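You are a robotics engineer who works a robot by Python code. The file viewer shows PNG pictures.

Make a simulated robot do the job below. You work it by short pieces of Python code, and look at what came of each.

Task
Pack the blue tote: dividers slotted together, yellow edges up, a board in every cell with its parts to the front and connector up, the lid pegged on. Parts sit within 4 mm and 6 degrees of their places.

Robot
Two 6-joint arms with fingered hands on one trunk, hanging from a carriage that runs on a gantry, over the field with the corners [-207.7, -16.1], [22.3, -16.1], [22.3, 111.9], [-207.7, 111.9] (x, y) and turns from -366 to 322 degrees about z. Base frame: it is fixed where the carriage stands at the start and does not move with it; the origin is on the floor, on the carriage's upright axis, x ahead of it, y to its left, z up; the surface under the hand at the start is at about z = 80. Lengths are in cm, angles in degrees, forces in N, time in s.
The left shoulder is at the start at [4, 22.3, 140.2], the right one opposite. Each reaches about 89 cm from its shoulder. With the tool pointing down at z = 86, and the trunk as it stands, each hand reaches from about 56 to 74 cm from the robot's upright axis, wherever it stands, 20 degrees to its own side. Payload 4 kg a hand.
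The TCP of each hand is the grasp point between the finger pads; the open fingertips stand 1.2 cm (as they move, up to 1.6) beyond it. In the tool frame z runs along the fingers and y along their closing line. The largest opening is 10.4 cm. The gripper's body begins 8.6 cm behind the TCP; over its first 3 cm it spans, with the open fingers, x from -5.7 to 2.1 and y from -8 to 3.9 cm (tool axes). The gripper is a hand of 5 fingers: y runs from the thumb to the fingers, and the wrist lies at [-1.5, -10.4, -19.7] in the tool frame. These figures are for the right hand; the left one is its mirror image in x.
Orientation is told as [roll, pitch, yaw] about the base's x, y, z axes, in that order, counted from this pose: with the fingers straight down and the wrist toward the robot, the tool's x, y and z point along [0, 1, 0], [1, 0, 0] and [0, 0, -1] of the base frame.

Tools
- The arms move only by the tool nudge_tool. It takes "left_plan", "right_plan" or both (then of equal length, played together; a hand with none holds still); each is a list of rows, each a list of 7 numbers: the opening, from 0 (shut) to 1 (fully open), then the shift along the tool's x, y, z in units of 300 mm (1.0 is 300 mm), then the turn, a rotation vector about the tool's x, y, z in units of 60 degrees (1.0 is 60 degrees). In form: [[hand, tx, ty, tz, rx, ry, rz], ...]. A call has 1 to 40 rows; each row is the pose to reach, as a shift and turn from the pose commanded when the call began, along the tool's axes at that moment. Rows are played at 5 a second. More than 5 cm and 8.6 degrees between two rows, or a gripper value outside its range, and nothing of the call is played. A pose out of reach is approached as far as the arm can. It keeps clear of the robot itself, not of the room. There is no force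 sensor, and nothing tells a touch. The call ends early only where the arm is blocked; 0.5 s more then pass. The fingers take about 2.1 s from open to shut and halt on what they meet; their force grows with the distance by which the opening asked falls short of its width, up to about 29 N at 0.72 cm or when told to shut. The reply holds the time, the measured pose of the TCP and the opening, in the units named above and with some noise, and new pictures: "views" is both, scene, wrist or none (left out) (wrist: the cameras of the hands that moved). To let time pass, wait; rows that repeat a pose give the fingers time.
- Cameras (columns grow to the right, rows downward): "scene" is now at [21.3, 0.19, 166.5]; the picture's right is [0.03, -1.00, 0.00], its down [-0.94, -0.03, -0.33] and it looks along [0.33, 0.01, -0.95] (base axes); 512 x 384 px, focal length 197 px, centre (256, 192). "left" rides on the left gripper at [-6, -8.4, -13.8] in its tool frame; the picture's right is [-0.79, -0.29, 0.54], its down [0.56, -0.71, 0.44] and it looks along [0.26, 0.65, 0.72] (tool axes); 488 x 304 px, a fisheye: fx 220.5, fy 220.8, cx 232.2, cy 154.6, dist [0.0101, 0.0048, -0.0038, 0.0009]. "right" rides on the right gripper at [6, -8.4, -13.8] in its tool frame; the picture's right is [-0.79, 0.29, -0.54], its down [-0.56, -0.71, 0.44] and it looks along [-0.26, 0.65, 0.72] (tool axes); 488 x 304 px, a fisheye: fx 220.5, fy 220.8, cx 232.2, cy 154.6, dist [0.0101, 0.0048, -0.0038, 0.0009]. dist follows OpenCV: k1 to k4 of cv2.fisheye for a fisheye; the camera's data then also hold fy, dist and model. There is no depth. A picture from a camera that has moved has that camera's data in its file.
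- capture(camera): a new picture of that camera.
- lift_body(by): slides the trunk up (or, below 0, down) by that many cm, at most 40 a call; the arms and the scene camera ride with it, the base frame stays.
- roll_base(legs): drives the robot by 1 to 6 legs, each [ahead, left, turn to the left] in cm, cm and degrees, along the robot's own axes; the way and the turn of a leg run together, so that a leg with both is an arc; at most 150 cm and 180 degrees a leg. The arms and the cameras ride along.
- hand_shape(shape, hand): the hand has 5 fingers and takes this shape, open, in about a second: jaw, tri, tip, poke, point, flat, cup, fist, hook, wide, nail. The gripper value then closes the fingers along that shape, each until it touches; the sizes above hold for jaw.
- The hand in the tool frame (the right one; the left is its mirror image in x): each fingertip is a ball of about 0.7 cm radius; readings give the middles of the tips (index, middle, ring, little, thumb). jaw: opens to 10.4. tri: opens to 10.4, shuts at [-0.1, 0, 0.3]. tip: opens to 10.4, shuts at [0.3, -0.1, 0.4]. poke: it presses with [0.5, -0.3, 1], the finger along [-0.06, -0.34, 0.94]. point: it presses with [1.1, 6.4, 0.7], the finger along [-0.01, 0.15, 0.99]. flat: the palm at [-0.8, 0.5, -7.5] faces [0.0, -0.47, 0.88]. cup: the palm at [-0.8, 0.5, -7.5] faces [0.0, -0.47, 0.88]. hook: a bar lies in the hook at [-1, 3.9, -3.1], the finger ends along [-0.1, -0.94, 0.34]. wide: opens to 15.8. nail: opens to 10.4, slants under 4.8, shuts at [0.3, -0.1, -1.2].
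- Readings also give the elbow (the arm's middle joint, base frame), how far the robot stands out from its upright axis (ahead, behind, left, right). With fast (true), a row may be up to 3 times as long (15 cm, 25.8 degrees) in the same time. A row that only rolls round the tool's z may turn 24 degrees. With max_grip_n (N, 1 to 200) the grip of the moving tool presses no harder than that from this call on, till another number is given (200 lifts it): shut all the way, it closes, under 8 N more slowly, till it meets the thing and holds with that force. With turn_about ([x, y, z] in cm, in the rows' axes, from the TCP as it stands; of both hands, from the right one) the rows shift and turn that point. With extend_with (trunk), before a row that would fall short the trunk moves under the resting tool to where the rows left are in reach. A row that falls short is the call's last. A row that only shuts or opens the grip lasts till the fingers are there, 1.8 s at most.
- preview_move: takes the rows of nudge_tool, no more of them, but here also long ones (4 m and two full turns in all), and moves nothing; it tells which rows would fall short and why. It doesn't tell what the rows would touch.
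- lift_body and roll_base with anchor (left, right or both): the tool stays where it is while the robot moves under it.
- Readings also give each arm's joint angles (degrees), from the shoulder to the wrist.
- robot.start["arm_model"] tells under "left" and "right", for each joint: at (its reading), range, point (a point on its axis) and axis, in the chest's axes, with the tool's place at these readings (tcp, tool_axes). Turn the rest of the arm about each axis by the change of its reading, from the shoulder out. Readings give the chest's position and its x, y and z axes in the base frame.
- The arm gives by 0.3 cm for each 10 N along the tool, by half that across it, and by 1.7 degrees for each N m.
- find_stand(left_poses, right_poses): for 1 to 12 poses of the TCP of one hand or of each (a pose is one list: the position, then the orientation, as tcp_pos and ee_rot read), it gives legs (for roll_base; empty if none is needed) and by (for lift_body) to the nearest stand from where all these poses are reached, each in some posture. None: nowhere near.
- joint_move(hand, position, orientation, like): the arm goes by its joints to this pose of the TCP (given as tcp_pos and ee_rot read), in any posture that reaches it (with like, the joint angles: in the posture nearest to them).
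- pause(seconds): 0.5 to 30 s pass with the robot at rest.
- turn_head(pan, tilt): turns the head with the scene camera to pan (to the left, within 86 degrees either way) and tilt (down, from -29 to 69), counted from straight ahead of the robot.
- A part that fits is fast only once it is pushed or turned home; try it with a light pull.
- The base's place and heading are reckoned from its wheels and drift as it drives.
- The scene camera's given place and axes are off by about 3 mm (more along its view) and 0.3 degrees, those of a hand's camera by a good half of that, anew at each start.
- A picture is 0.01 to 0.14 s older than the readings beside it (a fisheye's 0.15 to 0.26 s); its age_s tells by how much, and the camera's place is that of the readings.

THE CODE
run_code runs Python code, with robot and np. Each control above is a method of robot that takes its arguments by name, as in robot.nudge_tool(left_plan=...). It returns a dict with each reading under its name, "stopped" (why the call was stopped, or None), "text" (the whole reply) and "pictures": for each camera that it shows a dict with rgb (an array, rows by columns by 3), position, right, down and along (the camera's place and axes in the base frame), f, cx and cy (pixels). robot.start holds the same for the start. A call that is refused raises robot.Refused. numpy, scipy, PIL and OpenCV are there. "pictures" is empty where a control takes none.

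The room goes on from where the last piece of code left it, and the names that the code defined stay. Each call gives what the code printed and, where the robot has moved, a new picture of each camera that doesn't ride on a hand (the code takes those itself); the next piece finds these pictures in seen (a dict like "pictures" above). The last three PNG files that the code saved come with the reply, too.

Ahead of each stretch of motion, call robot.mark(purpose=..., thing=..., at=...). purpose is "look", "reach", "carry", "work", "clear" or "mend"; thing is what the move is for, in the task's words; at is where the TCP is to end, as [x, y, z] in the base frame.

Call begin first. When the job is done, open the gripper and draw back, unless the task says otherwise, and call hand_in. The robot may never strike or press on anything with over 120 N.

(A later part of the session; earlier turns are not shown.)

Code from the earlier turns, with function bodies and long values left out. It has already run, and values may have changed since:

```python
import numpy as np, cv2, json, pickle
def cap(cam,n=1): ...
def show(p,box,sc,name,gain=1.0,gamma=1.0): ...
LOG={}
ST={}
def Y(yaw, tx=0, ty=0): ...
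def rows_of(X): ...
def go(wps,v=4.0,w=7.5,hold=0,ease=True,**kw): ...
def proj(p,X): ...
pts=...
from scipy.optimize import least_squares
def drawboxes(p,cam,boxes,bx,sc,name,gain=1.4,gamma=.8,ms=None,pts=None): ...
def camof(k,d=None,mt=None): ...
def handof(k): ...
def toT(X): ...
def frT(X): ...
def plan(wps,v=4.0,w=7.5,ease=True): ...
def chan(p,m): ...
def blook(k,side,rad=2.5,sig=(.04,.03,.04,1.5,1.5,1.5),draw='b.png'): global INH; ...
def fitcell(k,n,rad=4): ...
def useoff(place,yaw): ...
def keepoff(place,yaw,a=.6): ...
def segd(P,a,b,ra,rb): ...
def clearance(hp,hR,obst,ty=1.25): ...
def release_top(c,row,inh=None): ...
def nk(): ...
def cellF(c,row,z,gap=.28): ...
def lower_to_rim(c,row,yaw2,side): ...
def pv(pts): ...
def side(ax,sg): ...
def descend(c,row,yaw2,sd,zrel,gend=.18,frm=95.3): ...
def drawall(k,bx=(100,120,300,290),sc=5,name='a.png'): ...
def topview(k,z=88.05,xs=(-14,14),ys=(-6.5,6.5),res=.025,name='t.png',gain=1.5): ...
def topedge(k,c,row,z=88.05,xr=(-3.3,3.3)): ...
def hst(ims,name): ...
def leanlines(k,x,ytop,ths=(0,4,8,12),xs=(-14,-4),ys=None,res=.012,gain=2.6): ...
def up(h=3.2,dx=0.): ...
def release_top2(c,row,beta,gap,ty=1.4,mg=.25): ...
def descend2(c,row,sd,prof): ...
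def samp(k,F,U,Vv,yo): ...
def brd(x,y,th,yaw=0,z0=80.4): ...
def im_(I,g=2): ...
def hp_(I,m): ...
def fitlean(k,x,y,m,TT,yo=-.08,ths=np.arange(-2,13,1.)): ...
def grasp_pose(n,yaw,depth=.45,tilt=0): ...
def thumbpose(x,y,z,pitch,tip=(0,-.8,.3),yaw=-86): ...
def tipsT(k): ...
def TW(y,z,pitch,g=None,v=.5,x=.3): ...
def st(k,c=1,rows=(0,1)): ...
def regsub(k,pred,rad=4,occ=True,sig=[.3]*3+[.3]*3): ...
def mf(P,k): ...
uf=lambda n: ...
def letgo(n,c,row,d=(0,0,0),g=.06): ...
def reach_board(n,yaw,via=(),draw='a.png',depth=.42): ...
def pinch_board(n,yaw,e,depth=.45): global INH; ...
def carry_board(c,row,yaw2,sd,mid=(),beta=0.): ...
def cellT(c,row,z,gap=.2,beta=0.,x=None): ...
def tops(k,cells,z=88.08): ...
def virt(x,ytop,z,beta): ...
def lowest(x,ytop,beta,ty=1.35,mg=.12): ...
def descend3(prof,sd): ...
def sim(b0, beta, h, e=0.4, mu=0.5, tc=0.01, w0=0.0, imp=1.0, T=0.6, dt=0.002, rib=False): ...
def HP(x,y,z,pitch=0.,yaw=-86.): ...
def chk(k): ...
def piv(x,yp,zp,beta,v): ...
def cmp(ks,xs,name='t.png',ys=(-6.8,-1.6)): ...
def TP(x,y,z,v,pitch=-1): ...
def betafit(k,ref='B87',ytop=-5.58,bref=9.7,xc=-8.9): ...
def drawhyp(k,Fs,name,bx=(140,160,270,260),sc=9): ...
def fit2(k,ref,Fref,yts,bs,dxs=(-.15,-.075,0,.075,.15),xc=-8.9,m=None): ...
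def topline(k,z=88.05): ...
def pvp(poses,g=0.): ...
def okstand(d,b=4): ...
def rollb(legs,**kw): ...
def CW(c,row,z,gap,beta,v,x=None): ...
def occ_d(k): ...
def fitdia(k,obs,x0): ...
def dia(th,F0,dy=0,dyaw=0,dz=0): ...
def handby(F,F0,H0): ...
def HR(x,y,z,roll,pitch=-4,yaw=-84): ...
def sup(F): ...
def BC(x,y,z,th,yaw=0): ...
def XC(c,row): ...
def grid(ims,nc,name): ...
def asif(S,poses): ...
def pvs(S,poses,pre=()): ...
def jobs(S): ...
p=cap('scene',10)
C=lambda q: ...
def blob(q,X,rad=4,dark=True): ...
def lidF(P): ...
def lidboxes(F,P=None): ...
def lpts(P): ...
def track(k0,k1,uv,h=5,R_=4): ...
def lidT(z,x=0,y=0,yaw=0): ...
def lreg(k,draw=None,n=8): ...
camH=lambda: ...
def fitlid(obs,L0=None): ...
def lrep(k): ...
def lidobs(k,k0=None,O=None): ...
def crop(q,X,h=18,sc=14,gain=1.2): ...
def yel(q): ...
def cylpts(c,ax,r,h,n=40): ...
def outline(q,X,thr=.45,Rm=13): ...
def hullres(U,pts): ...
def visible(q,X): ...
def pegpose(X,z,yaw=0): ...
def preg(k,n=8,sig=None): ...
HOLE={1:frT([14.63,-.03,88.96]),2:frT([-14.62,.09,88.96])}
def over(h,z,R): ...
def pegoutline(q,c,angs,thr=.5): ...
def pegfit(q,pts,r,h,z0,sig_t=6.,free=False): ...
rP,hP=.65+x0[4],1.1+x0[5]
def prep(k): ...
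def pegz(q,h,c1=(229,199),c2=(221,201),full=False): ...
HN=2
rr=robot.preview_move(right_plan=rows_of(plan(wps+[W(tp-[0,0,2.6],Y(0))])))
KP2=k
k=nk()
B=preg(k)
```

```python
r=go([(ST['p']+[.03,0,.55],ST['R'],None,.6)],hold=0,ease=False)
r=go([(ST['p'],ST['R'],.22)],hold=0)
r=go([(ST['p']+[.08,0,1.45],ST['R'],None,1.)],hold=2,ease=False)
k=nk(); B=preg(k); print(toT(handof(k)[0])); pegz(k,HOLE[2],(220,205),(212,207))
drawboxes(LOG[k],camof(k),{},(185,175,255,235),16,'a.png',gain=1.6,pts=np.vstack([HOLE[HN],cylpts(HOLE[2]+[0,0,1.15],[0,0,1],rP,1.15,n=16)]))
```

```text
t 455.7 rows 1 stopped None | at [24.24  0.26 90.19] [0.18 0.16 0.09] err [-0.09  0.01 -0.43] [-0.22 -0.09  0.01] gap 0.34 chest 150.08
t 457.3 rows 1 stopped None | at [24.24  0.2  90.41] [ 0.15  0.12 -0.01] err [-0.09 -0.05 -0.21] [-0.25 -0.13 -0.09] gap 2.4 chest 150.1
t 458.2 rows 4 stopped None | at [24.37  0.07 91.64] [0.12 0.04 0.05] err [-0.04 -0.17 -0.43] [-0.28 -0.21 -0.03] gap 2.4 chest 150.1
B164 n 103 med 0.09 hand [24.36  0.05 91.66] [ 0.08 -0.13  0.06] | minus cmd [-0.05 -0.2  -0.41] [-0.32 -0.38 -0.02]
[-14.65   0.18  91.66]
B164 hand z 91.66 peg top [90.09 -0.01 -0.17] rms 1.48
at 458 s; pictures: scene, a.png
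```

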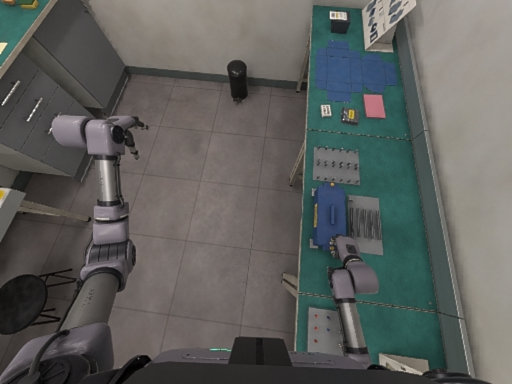

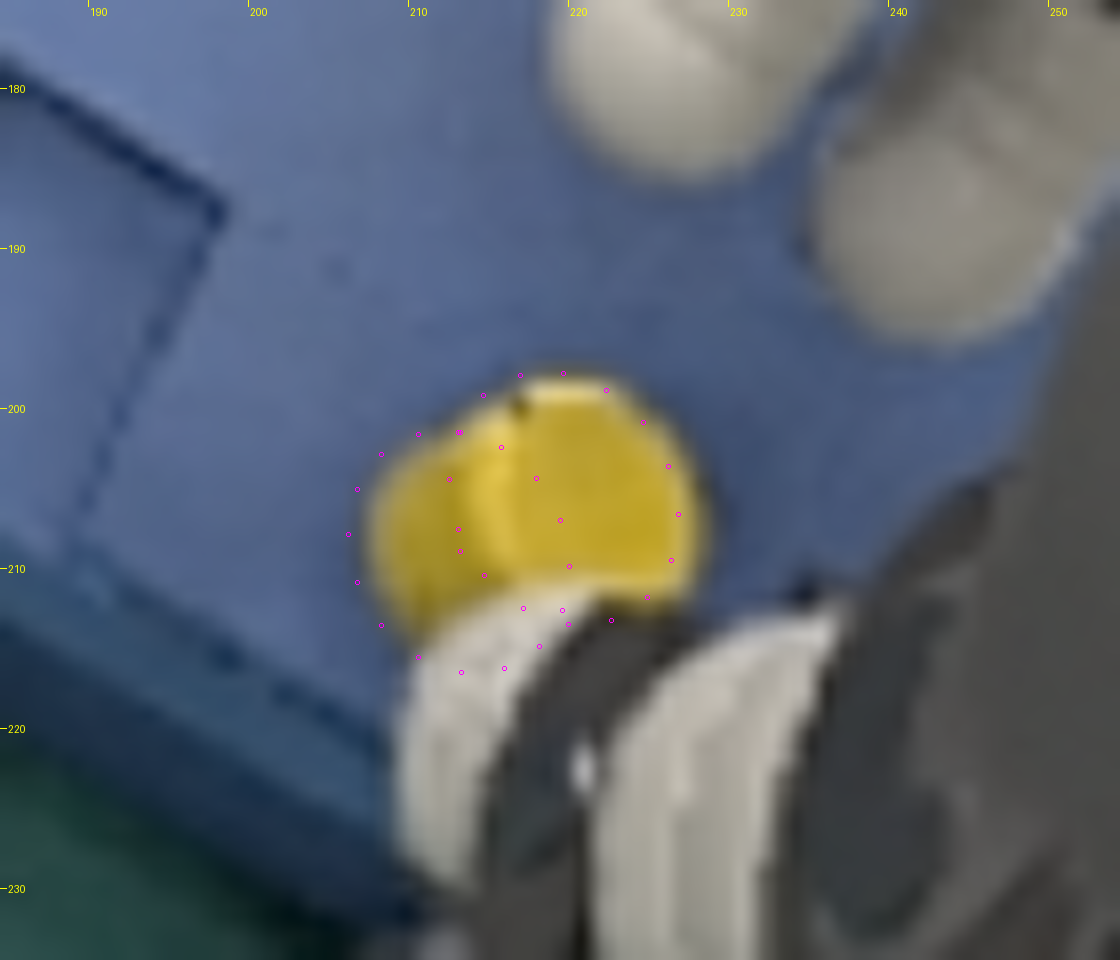

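```python
KQ2=k
robot.mark(purpose='work',thing='peg',at=list(map(float,ST['p']+[0,0,-.8])))
r=go([(ST['p'],ST['R'],0.0)],hold=0,max_grip_n=20)
p0=ST['p'].copy()
r=go([(p0+[0,-.08,-.45],ST['R'],None,.3),(p0+[-.05,-.08,-1.55],ST['R'],None,.3)],hold=2,ease=False)
k=nk(); B=preg(k); print(toT(handof(k)[0]),LOG[k]['tips'][[0,1,4]]); KR2=k
drawboxes(LOG[k],camof(k),{},(185,175,255,235),16,'a.png',gain=1.6,pts=np.vstack([HOLE[HN],cylpts(HOLE[2]+[0,0,1.15],[0,0,1],rP,1.15,n=16)]))
```

```text
t 459.7 rows 1 stopped None | at [24.39  0.07 91.66] [0.11 0.04 0.06] err [-0.02 -0.18 -0.41] [-0.29 -0.21 -0.02] gap 0.0 chest 150.1
t 461.5 rows 8 stopped None | at [24.41  0.18 90.97] [0.1  0.08 0.17] err [0.05 0.02 0.45] [-0.3  -0.17  0.09] gap 0.0 chest 150.06
B165 n 102 med 0.10 hand [24.42  0.02 90.99] [ 0.03 -0.17  0.11] | minus cmd [ 0.06 -0.14  0.47] [-0.37 -0.42  0.03]
[-14.59   0.16  90.99] [[ 0.53  0.41  0.39]
 [-0.98 -0.18  0.13]
 [ 0.03 -0.33  0.1 ]]
at 462 s; pictures: scene, a.png
```

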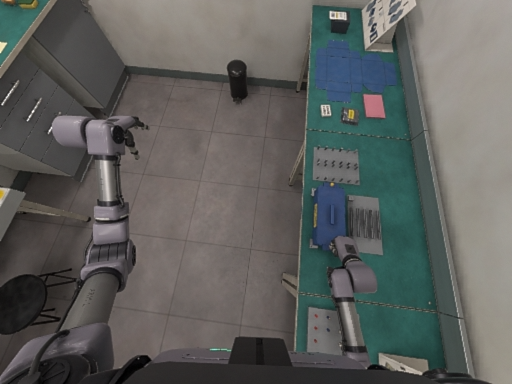

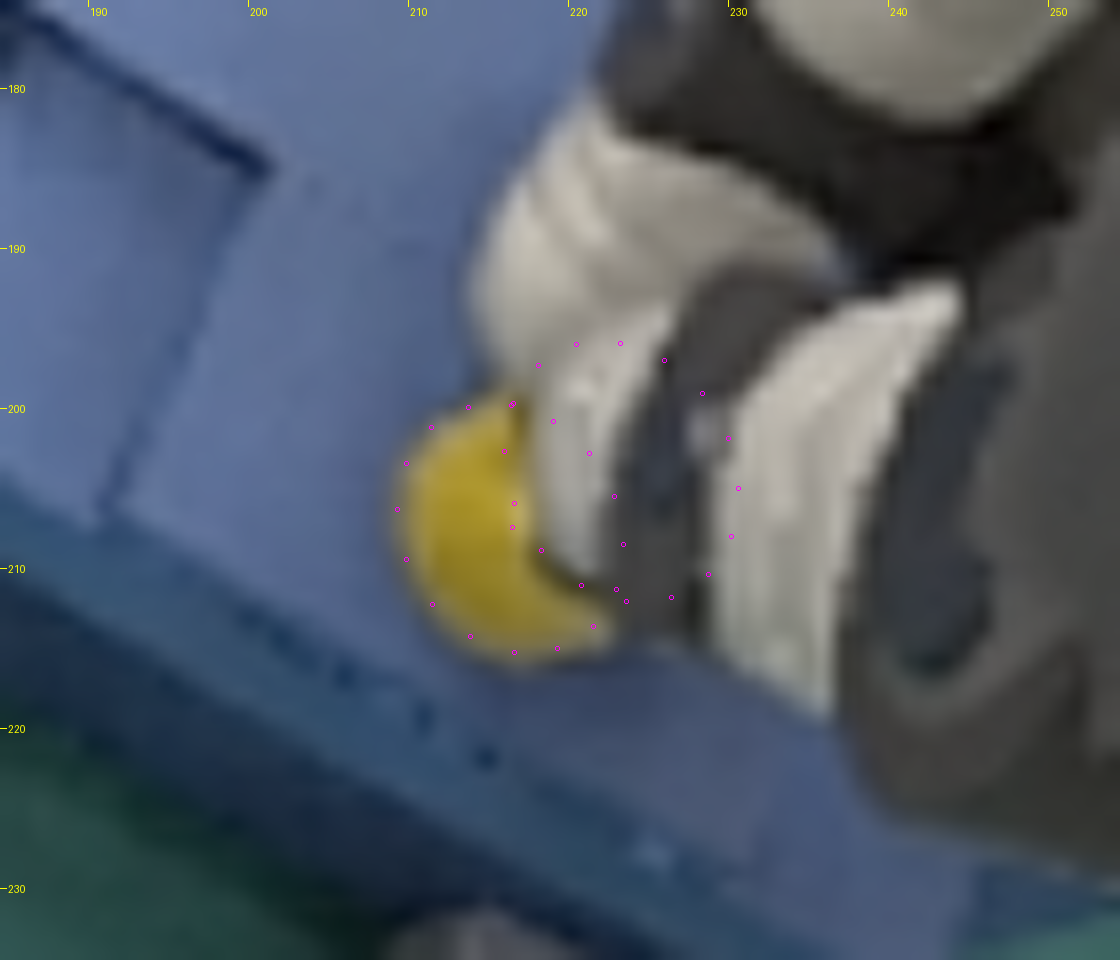

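```python
p0=ST['p'].copy(); R_=ST['R'].copy()
robot.mark(purpose='clear',thing='tote',at=[20.,-12.,101.])
wps=[(p0+[0,0,1.6],R_,None,1.),(p0+[-.3,-.8,4.2],R_,None,2.),(np.array([20.,-12.,101.]),Y(0),1.0,3.)]
rr=robot.preview_move(right_plan=rows_of(plan(wps))); print(rr['text'][:100]); assert rr['text'].startswith('every')
r=go(wps,hold=6)
k=nk(); B=preg(k,n=12); KF=k
pts=np.vstack([cylpts(h+[0,0,1.15],[0,0,1],rP,1.15,n=10) for h in (HOLE[1],frT([-14.6,.01,88.96]))])
drawboxes(LOG[k],camof(k),B,(40,0,320,240),5,'a.png',gain=1.5,pts=pts)
p=cap('scene',10); LOG['S3']=p; show(p,(295,140,405,300),7,'b.png',gain=1.3)
for h in (HOLE[1],frT([-14.6,.01,88.96])):
    u=proj(camof(k),h+[0,0,.6])[0]; o=outline(k,h+[0,0,.6]); 
    s=least_squares(lambda v:np.r_[hullres(proj(camof(k),cylpts(np.array([h[0]+v[1],h[1]+v[2],v[0]]),[0,0,1.],.67,1.08)),o)/.3,v[1:]/.03],[90.1,0,0],loss='soft_l1'); print(u,len(o),s.x)
```

```text
right hand would fall short: row 9 (row 9: joint 1 at its end (1 is at the shoulder); short by 1.0 c
Traceback (most recent call last):
  File "code292", line 4, in <module>
    rr=robot.preview_move(right_plan=rows_of(plan(wps))); print(rr['text'][:100]); assert rr['text'].startswith('every')
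                                                                                          ~~~~~~~~~~~~~~~~~~~~~^^^^^^^^^
AssertionError
at 462 s; pictures: scene
```

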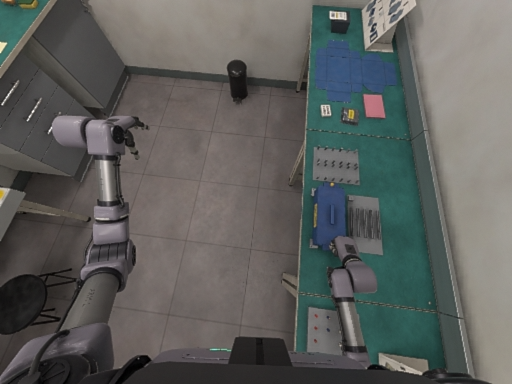

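```python
robot.mark(purpose='clear',thing='tote',at=[24.,-14.,100.])
wps=[(p0+[0,0,1.6],R_,None,1.),(p0+[0,-.8,4.2],R_,None,2.),(np.array([24.,-14.,100.]),Y(0),1.0,3.)]
rr=robot.preview_move(right_plan=rows_of(plan(wps))); print(rr['text'][:100]); assert rr['text'].startswith('every')
r=go(wps,hold=6)
k=nk(); B=preg(k,n=12); KF=k
HH=(HOLE[1],frT([-14.6,.01,88.96]))
pts=np.vstack([cylpts(h+[0,0,1.15],[0,0,1],rP,1.15,n=10) for h in HH])
drawboxes(LOG[k],camof(k),B,(20,0,320,240),5,'a.png',gain=1.5)
p=cap('scene',10); LOG['S3']=p; show(p,(295,140,405,300),7,'b.png',gain=1.3)
ims=[]
for h in HH:
    u=proj(camof(k),h+[0,0,.6])[0]; o=outline(k,h+[0,0,.6])
    if len(o)>15:
        s=least_squares(lambda v:np.r_[hullres(proj(camof(k),cylpts(np.array([h[0]+v[1],h[1]+v[2],v[0]]),[0,0,1.],.67,1.08)),o)/.3,v[1:]/.03],[90.1,0,0],loss='soft_l1'); print(u,len(o),s.x)
    x0,y0=int(u[0])-18,max(0,int(u[1])-18); ims.append(drawboxes(LOG[k],camof(k),{},(x0,y0,x0+36,y0+36),16,None,gain=1.5,pts=pts))
grid(ims,2,'t.png')
```

```text
every row is in reach
right fingertips at the last pose, as now bent (base frame): [[24.3, -13.5, 99
t 464.6 rows 15 stopped None | at [ 23.85 -13.86 100.07] [-0.22 -0.4   0.03] err [-0.15  0.14  0.07] [-0.22 -0.4   0.03] gap 9.87 chest 150.05
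B166 n 167 med 0.11 hand [ 23.95 -13.97 100.04] [-0.29 -0.57 -0.  ] | minus cmd [-0.05  0.03  0.04] [-0.29 -0.57 -0.  ]
[189.08  51.17] 36 [90.23  0.01  0.  ]
[ 82.34 154.79] 36 [89.89  0.03  0.06]
at 465 s; pictures: scene, a.png, b.png, t.png
```

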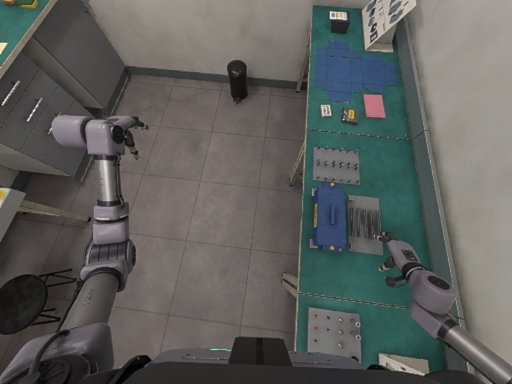

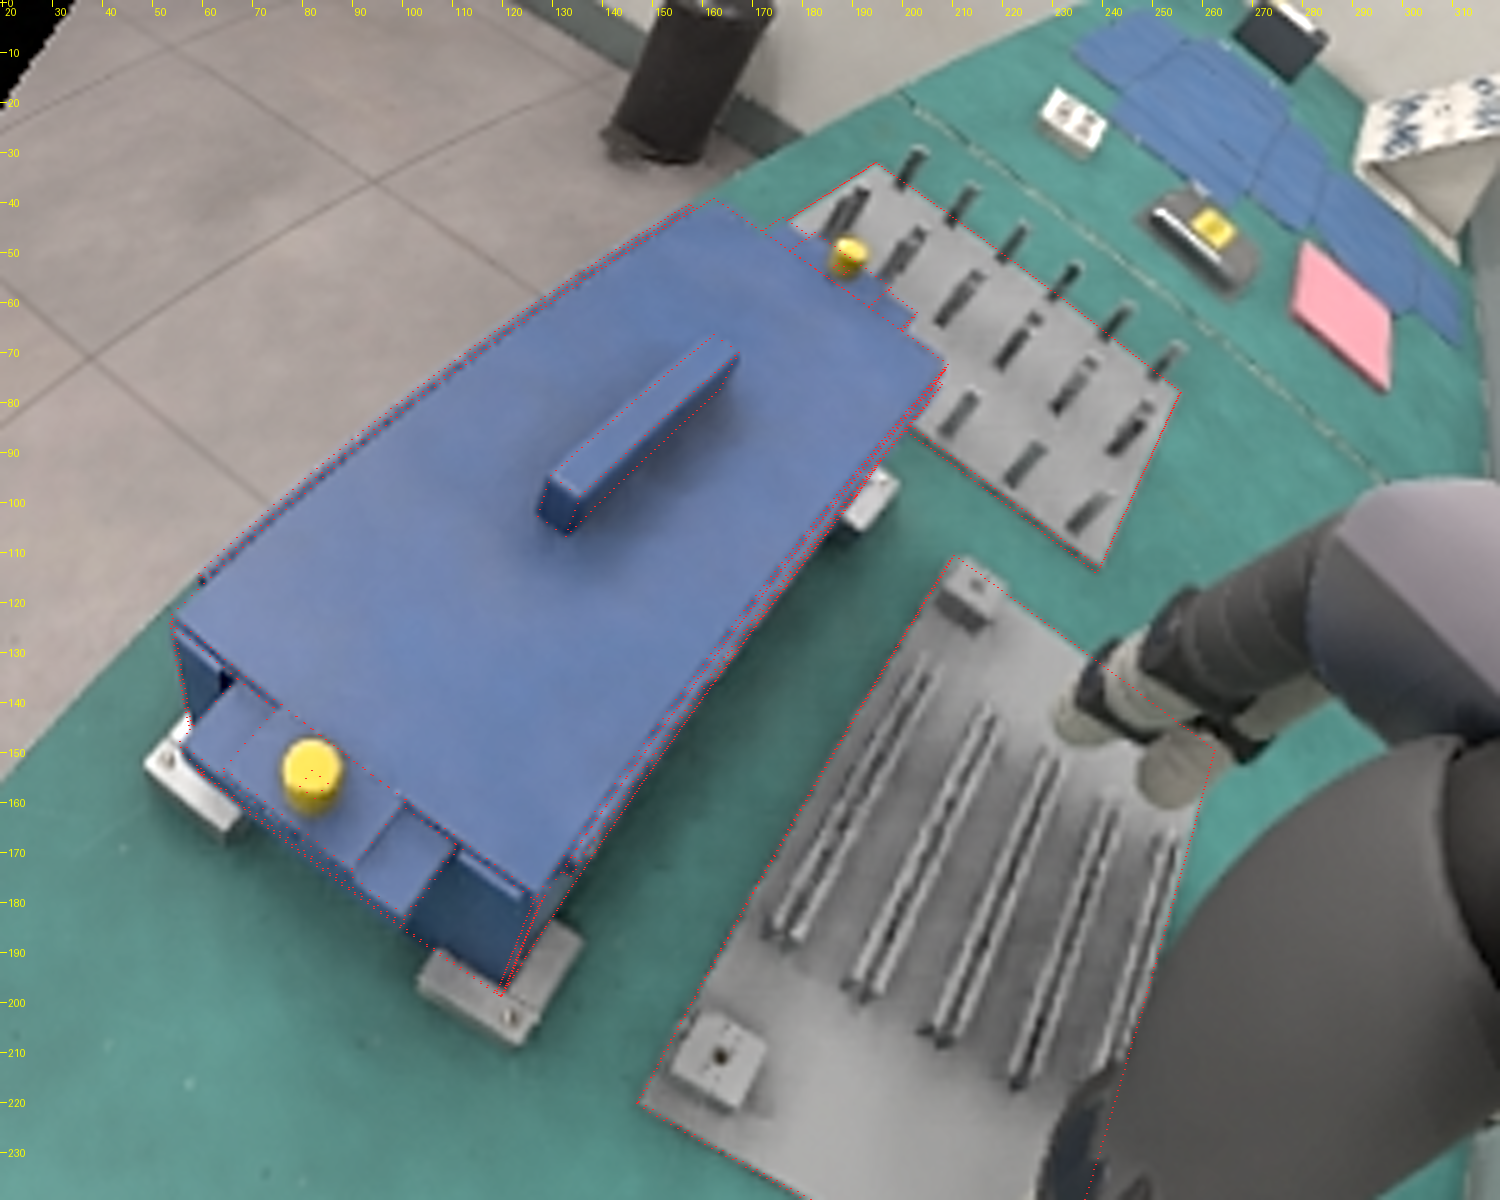

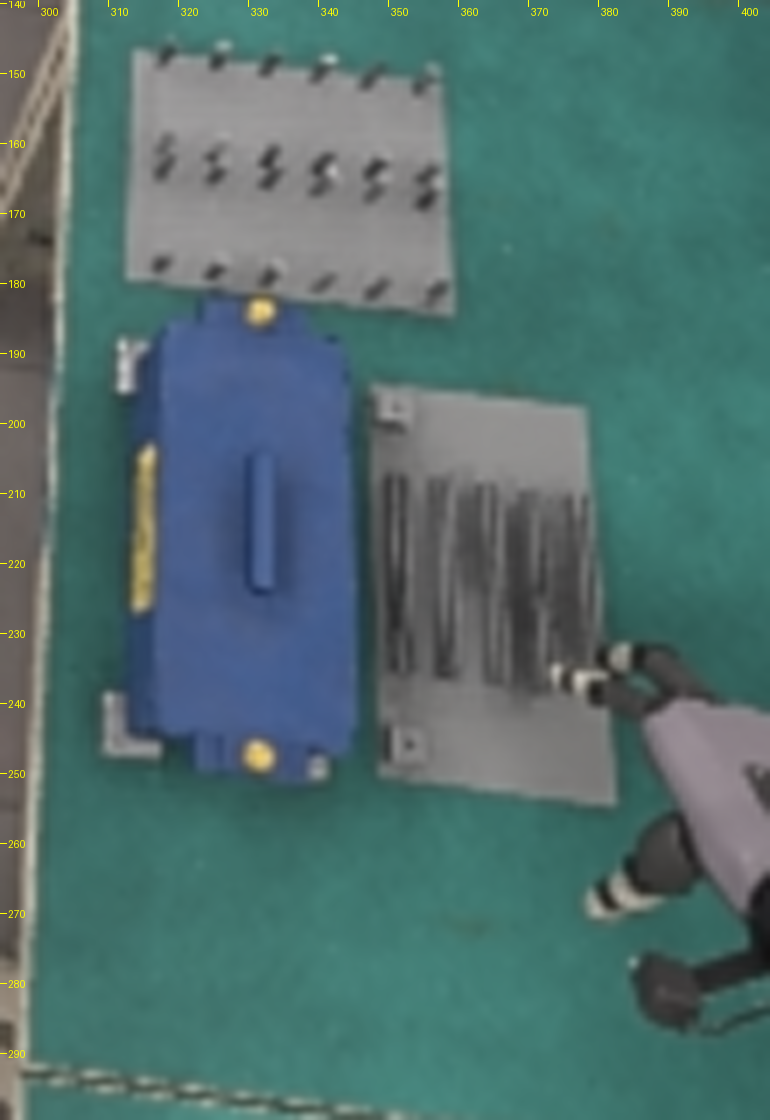

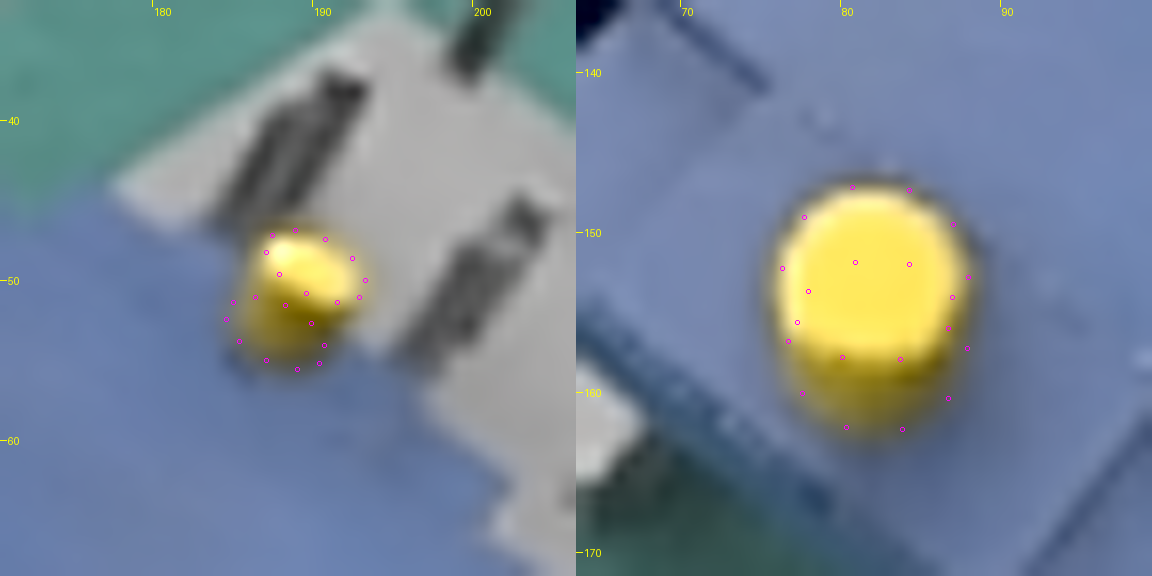

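Request:
hand_in()

```text
Handed in.
```

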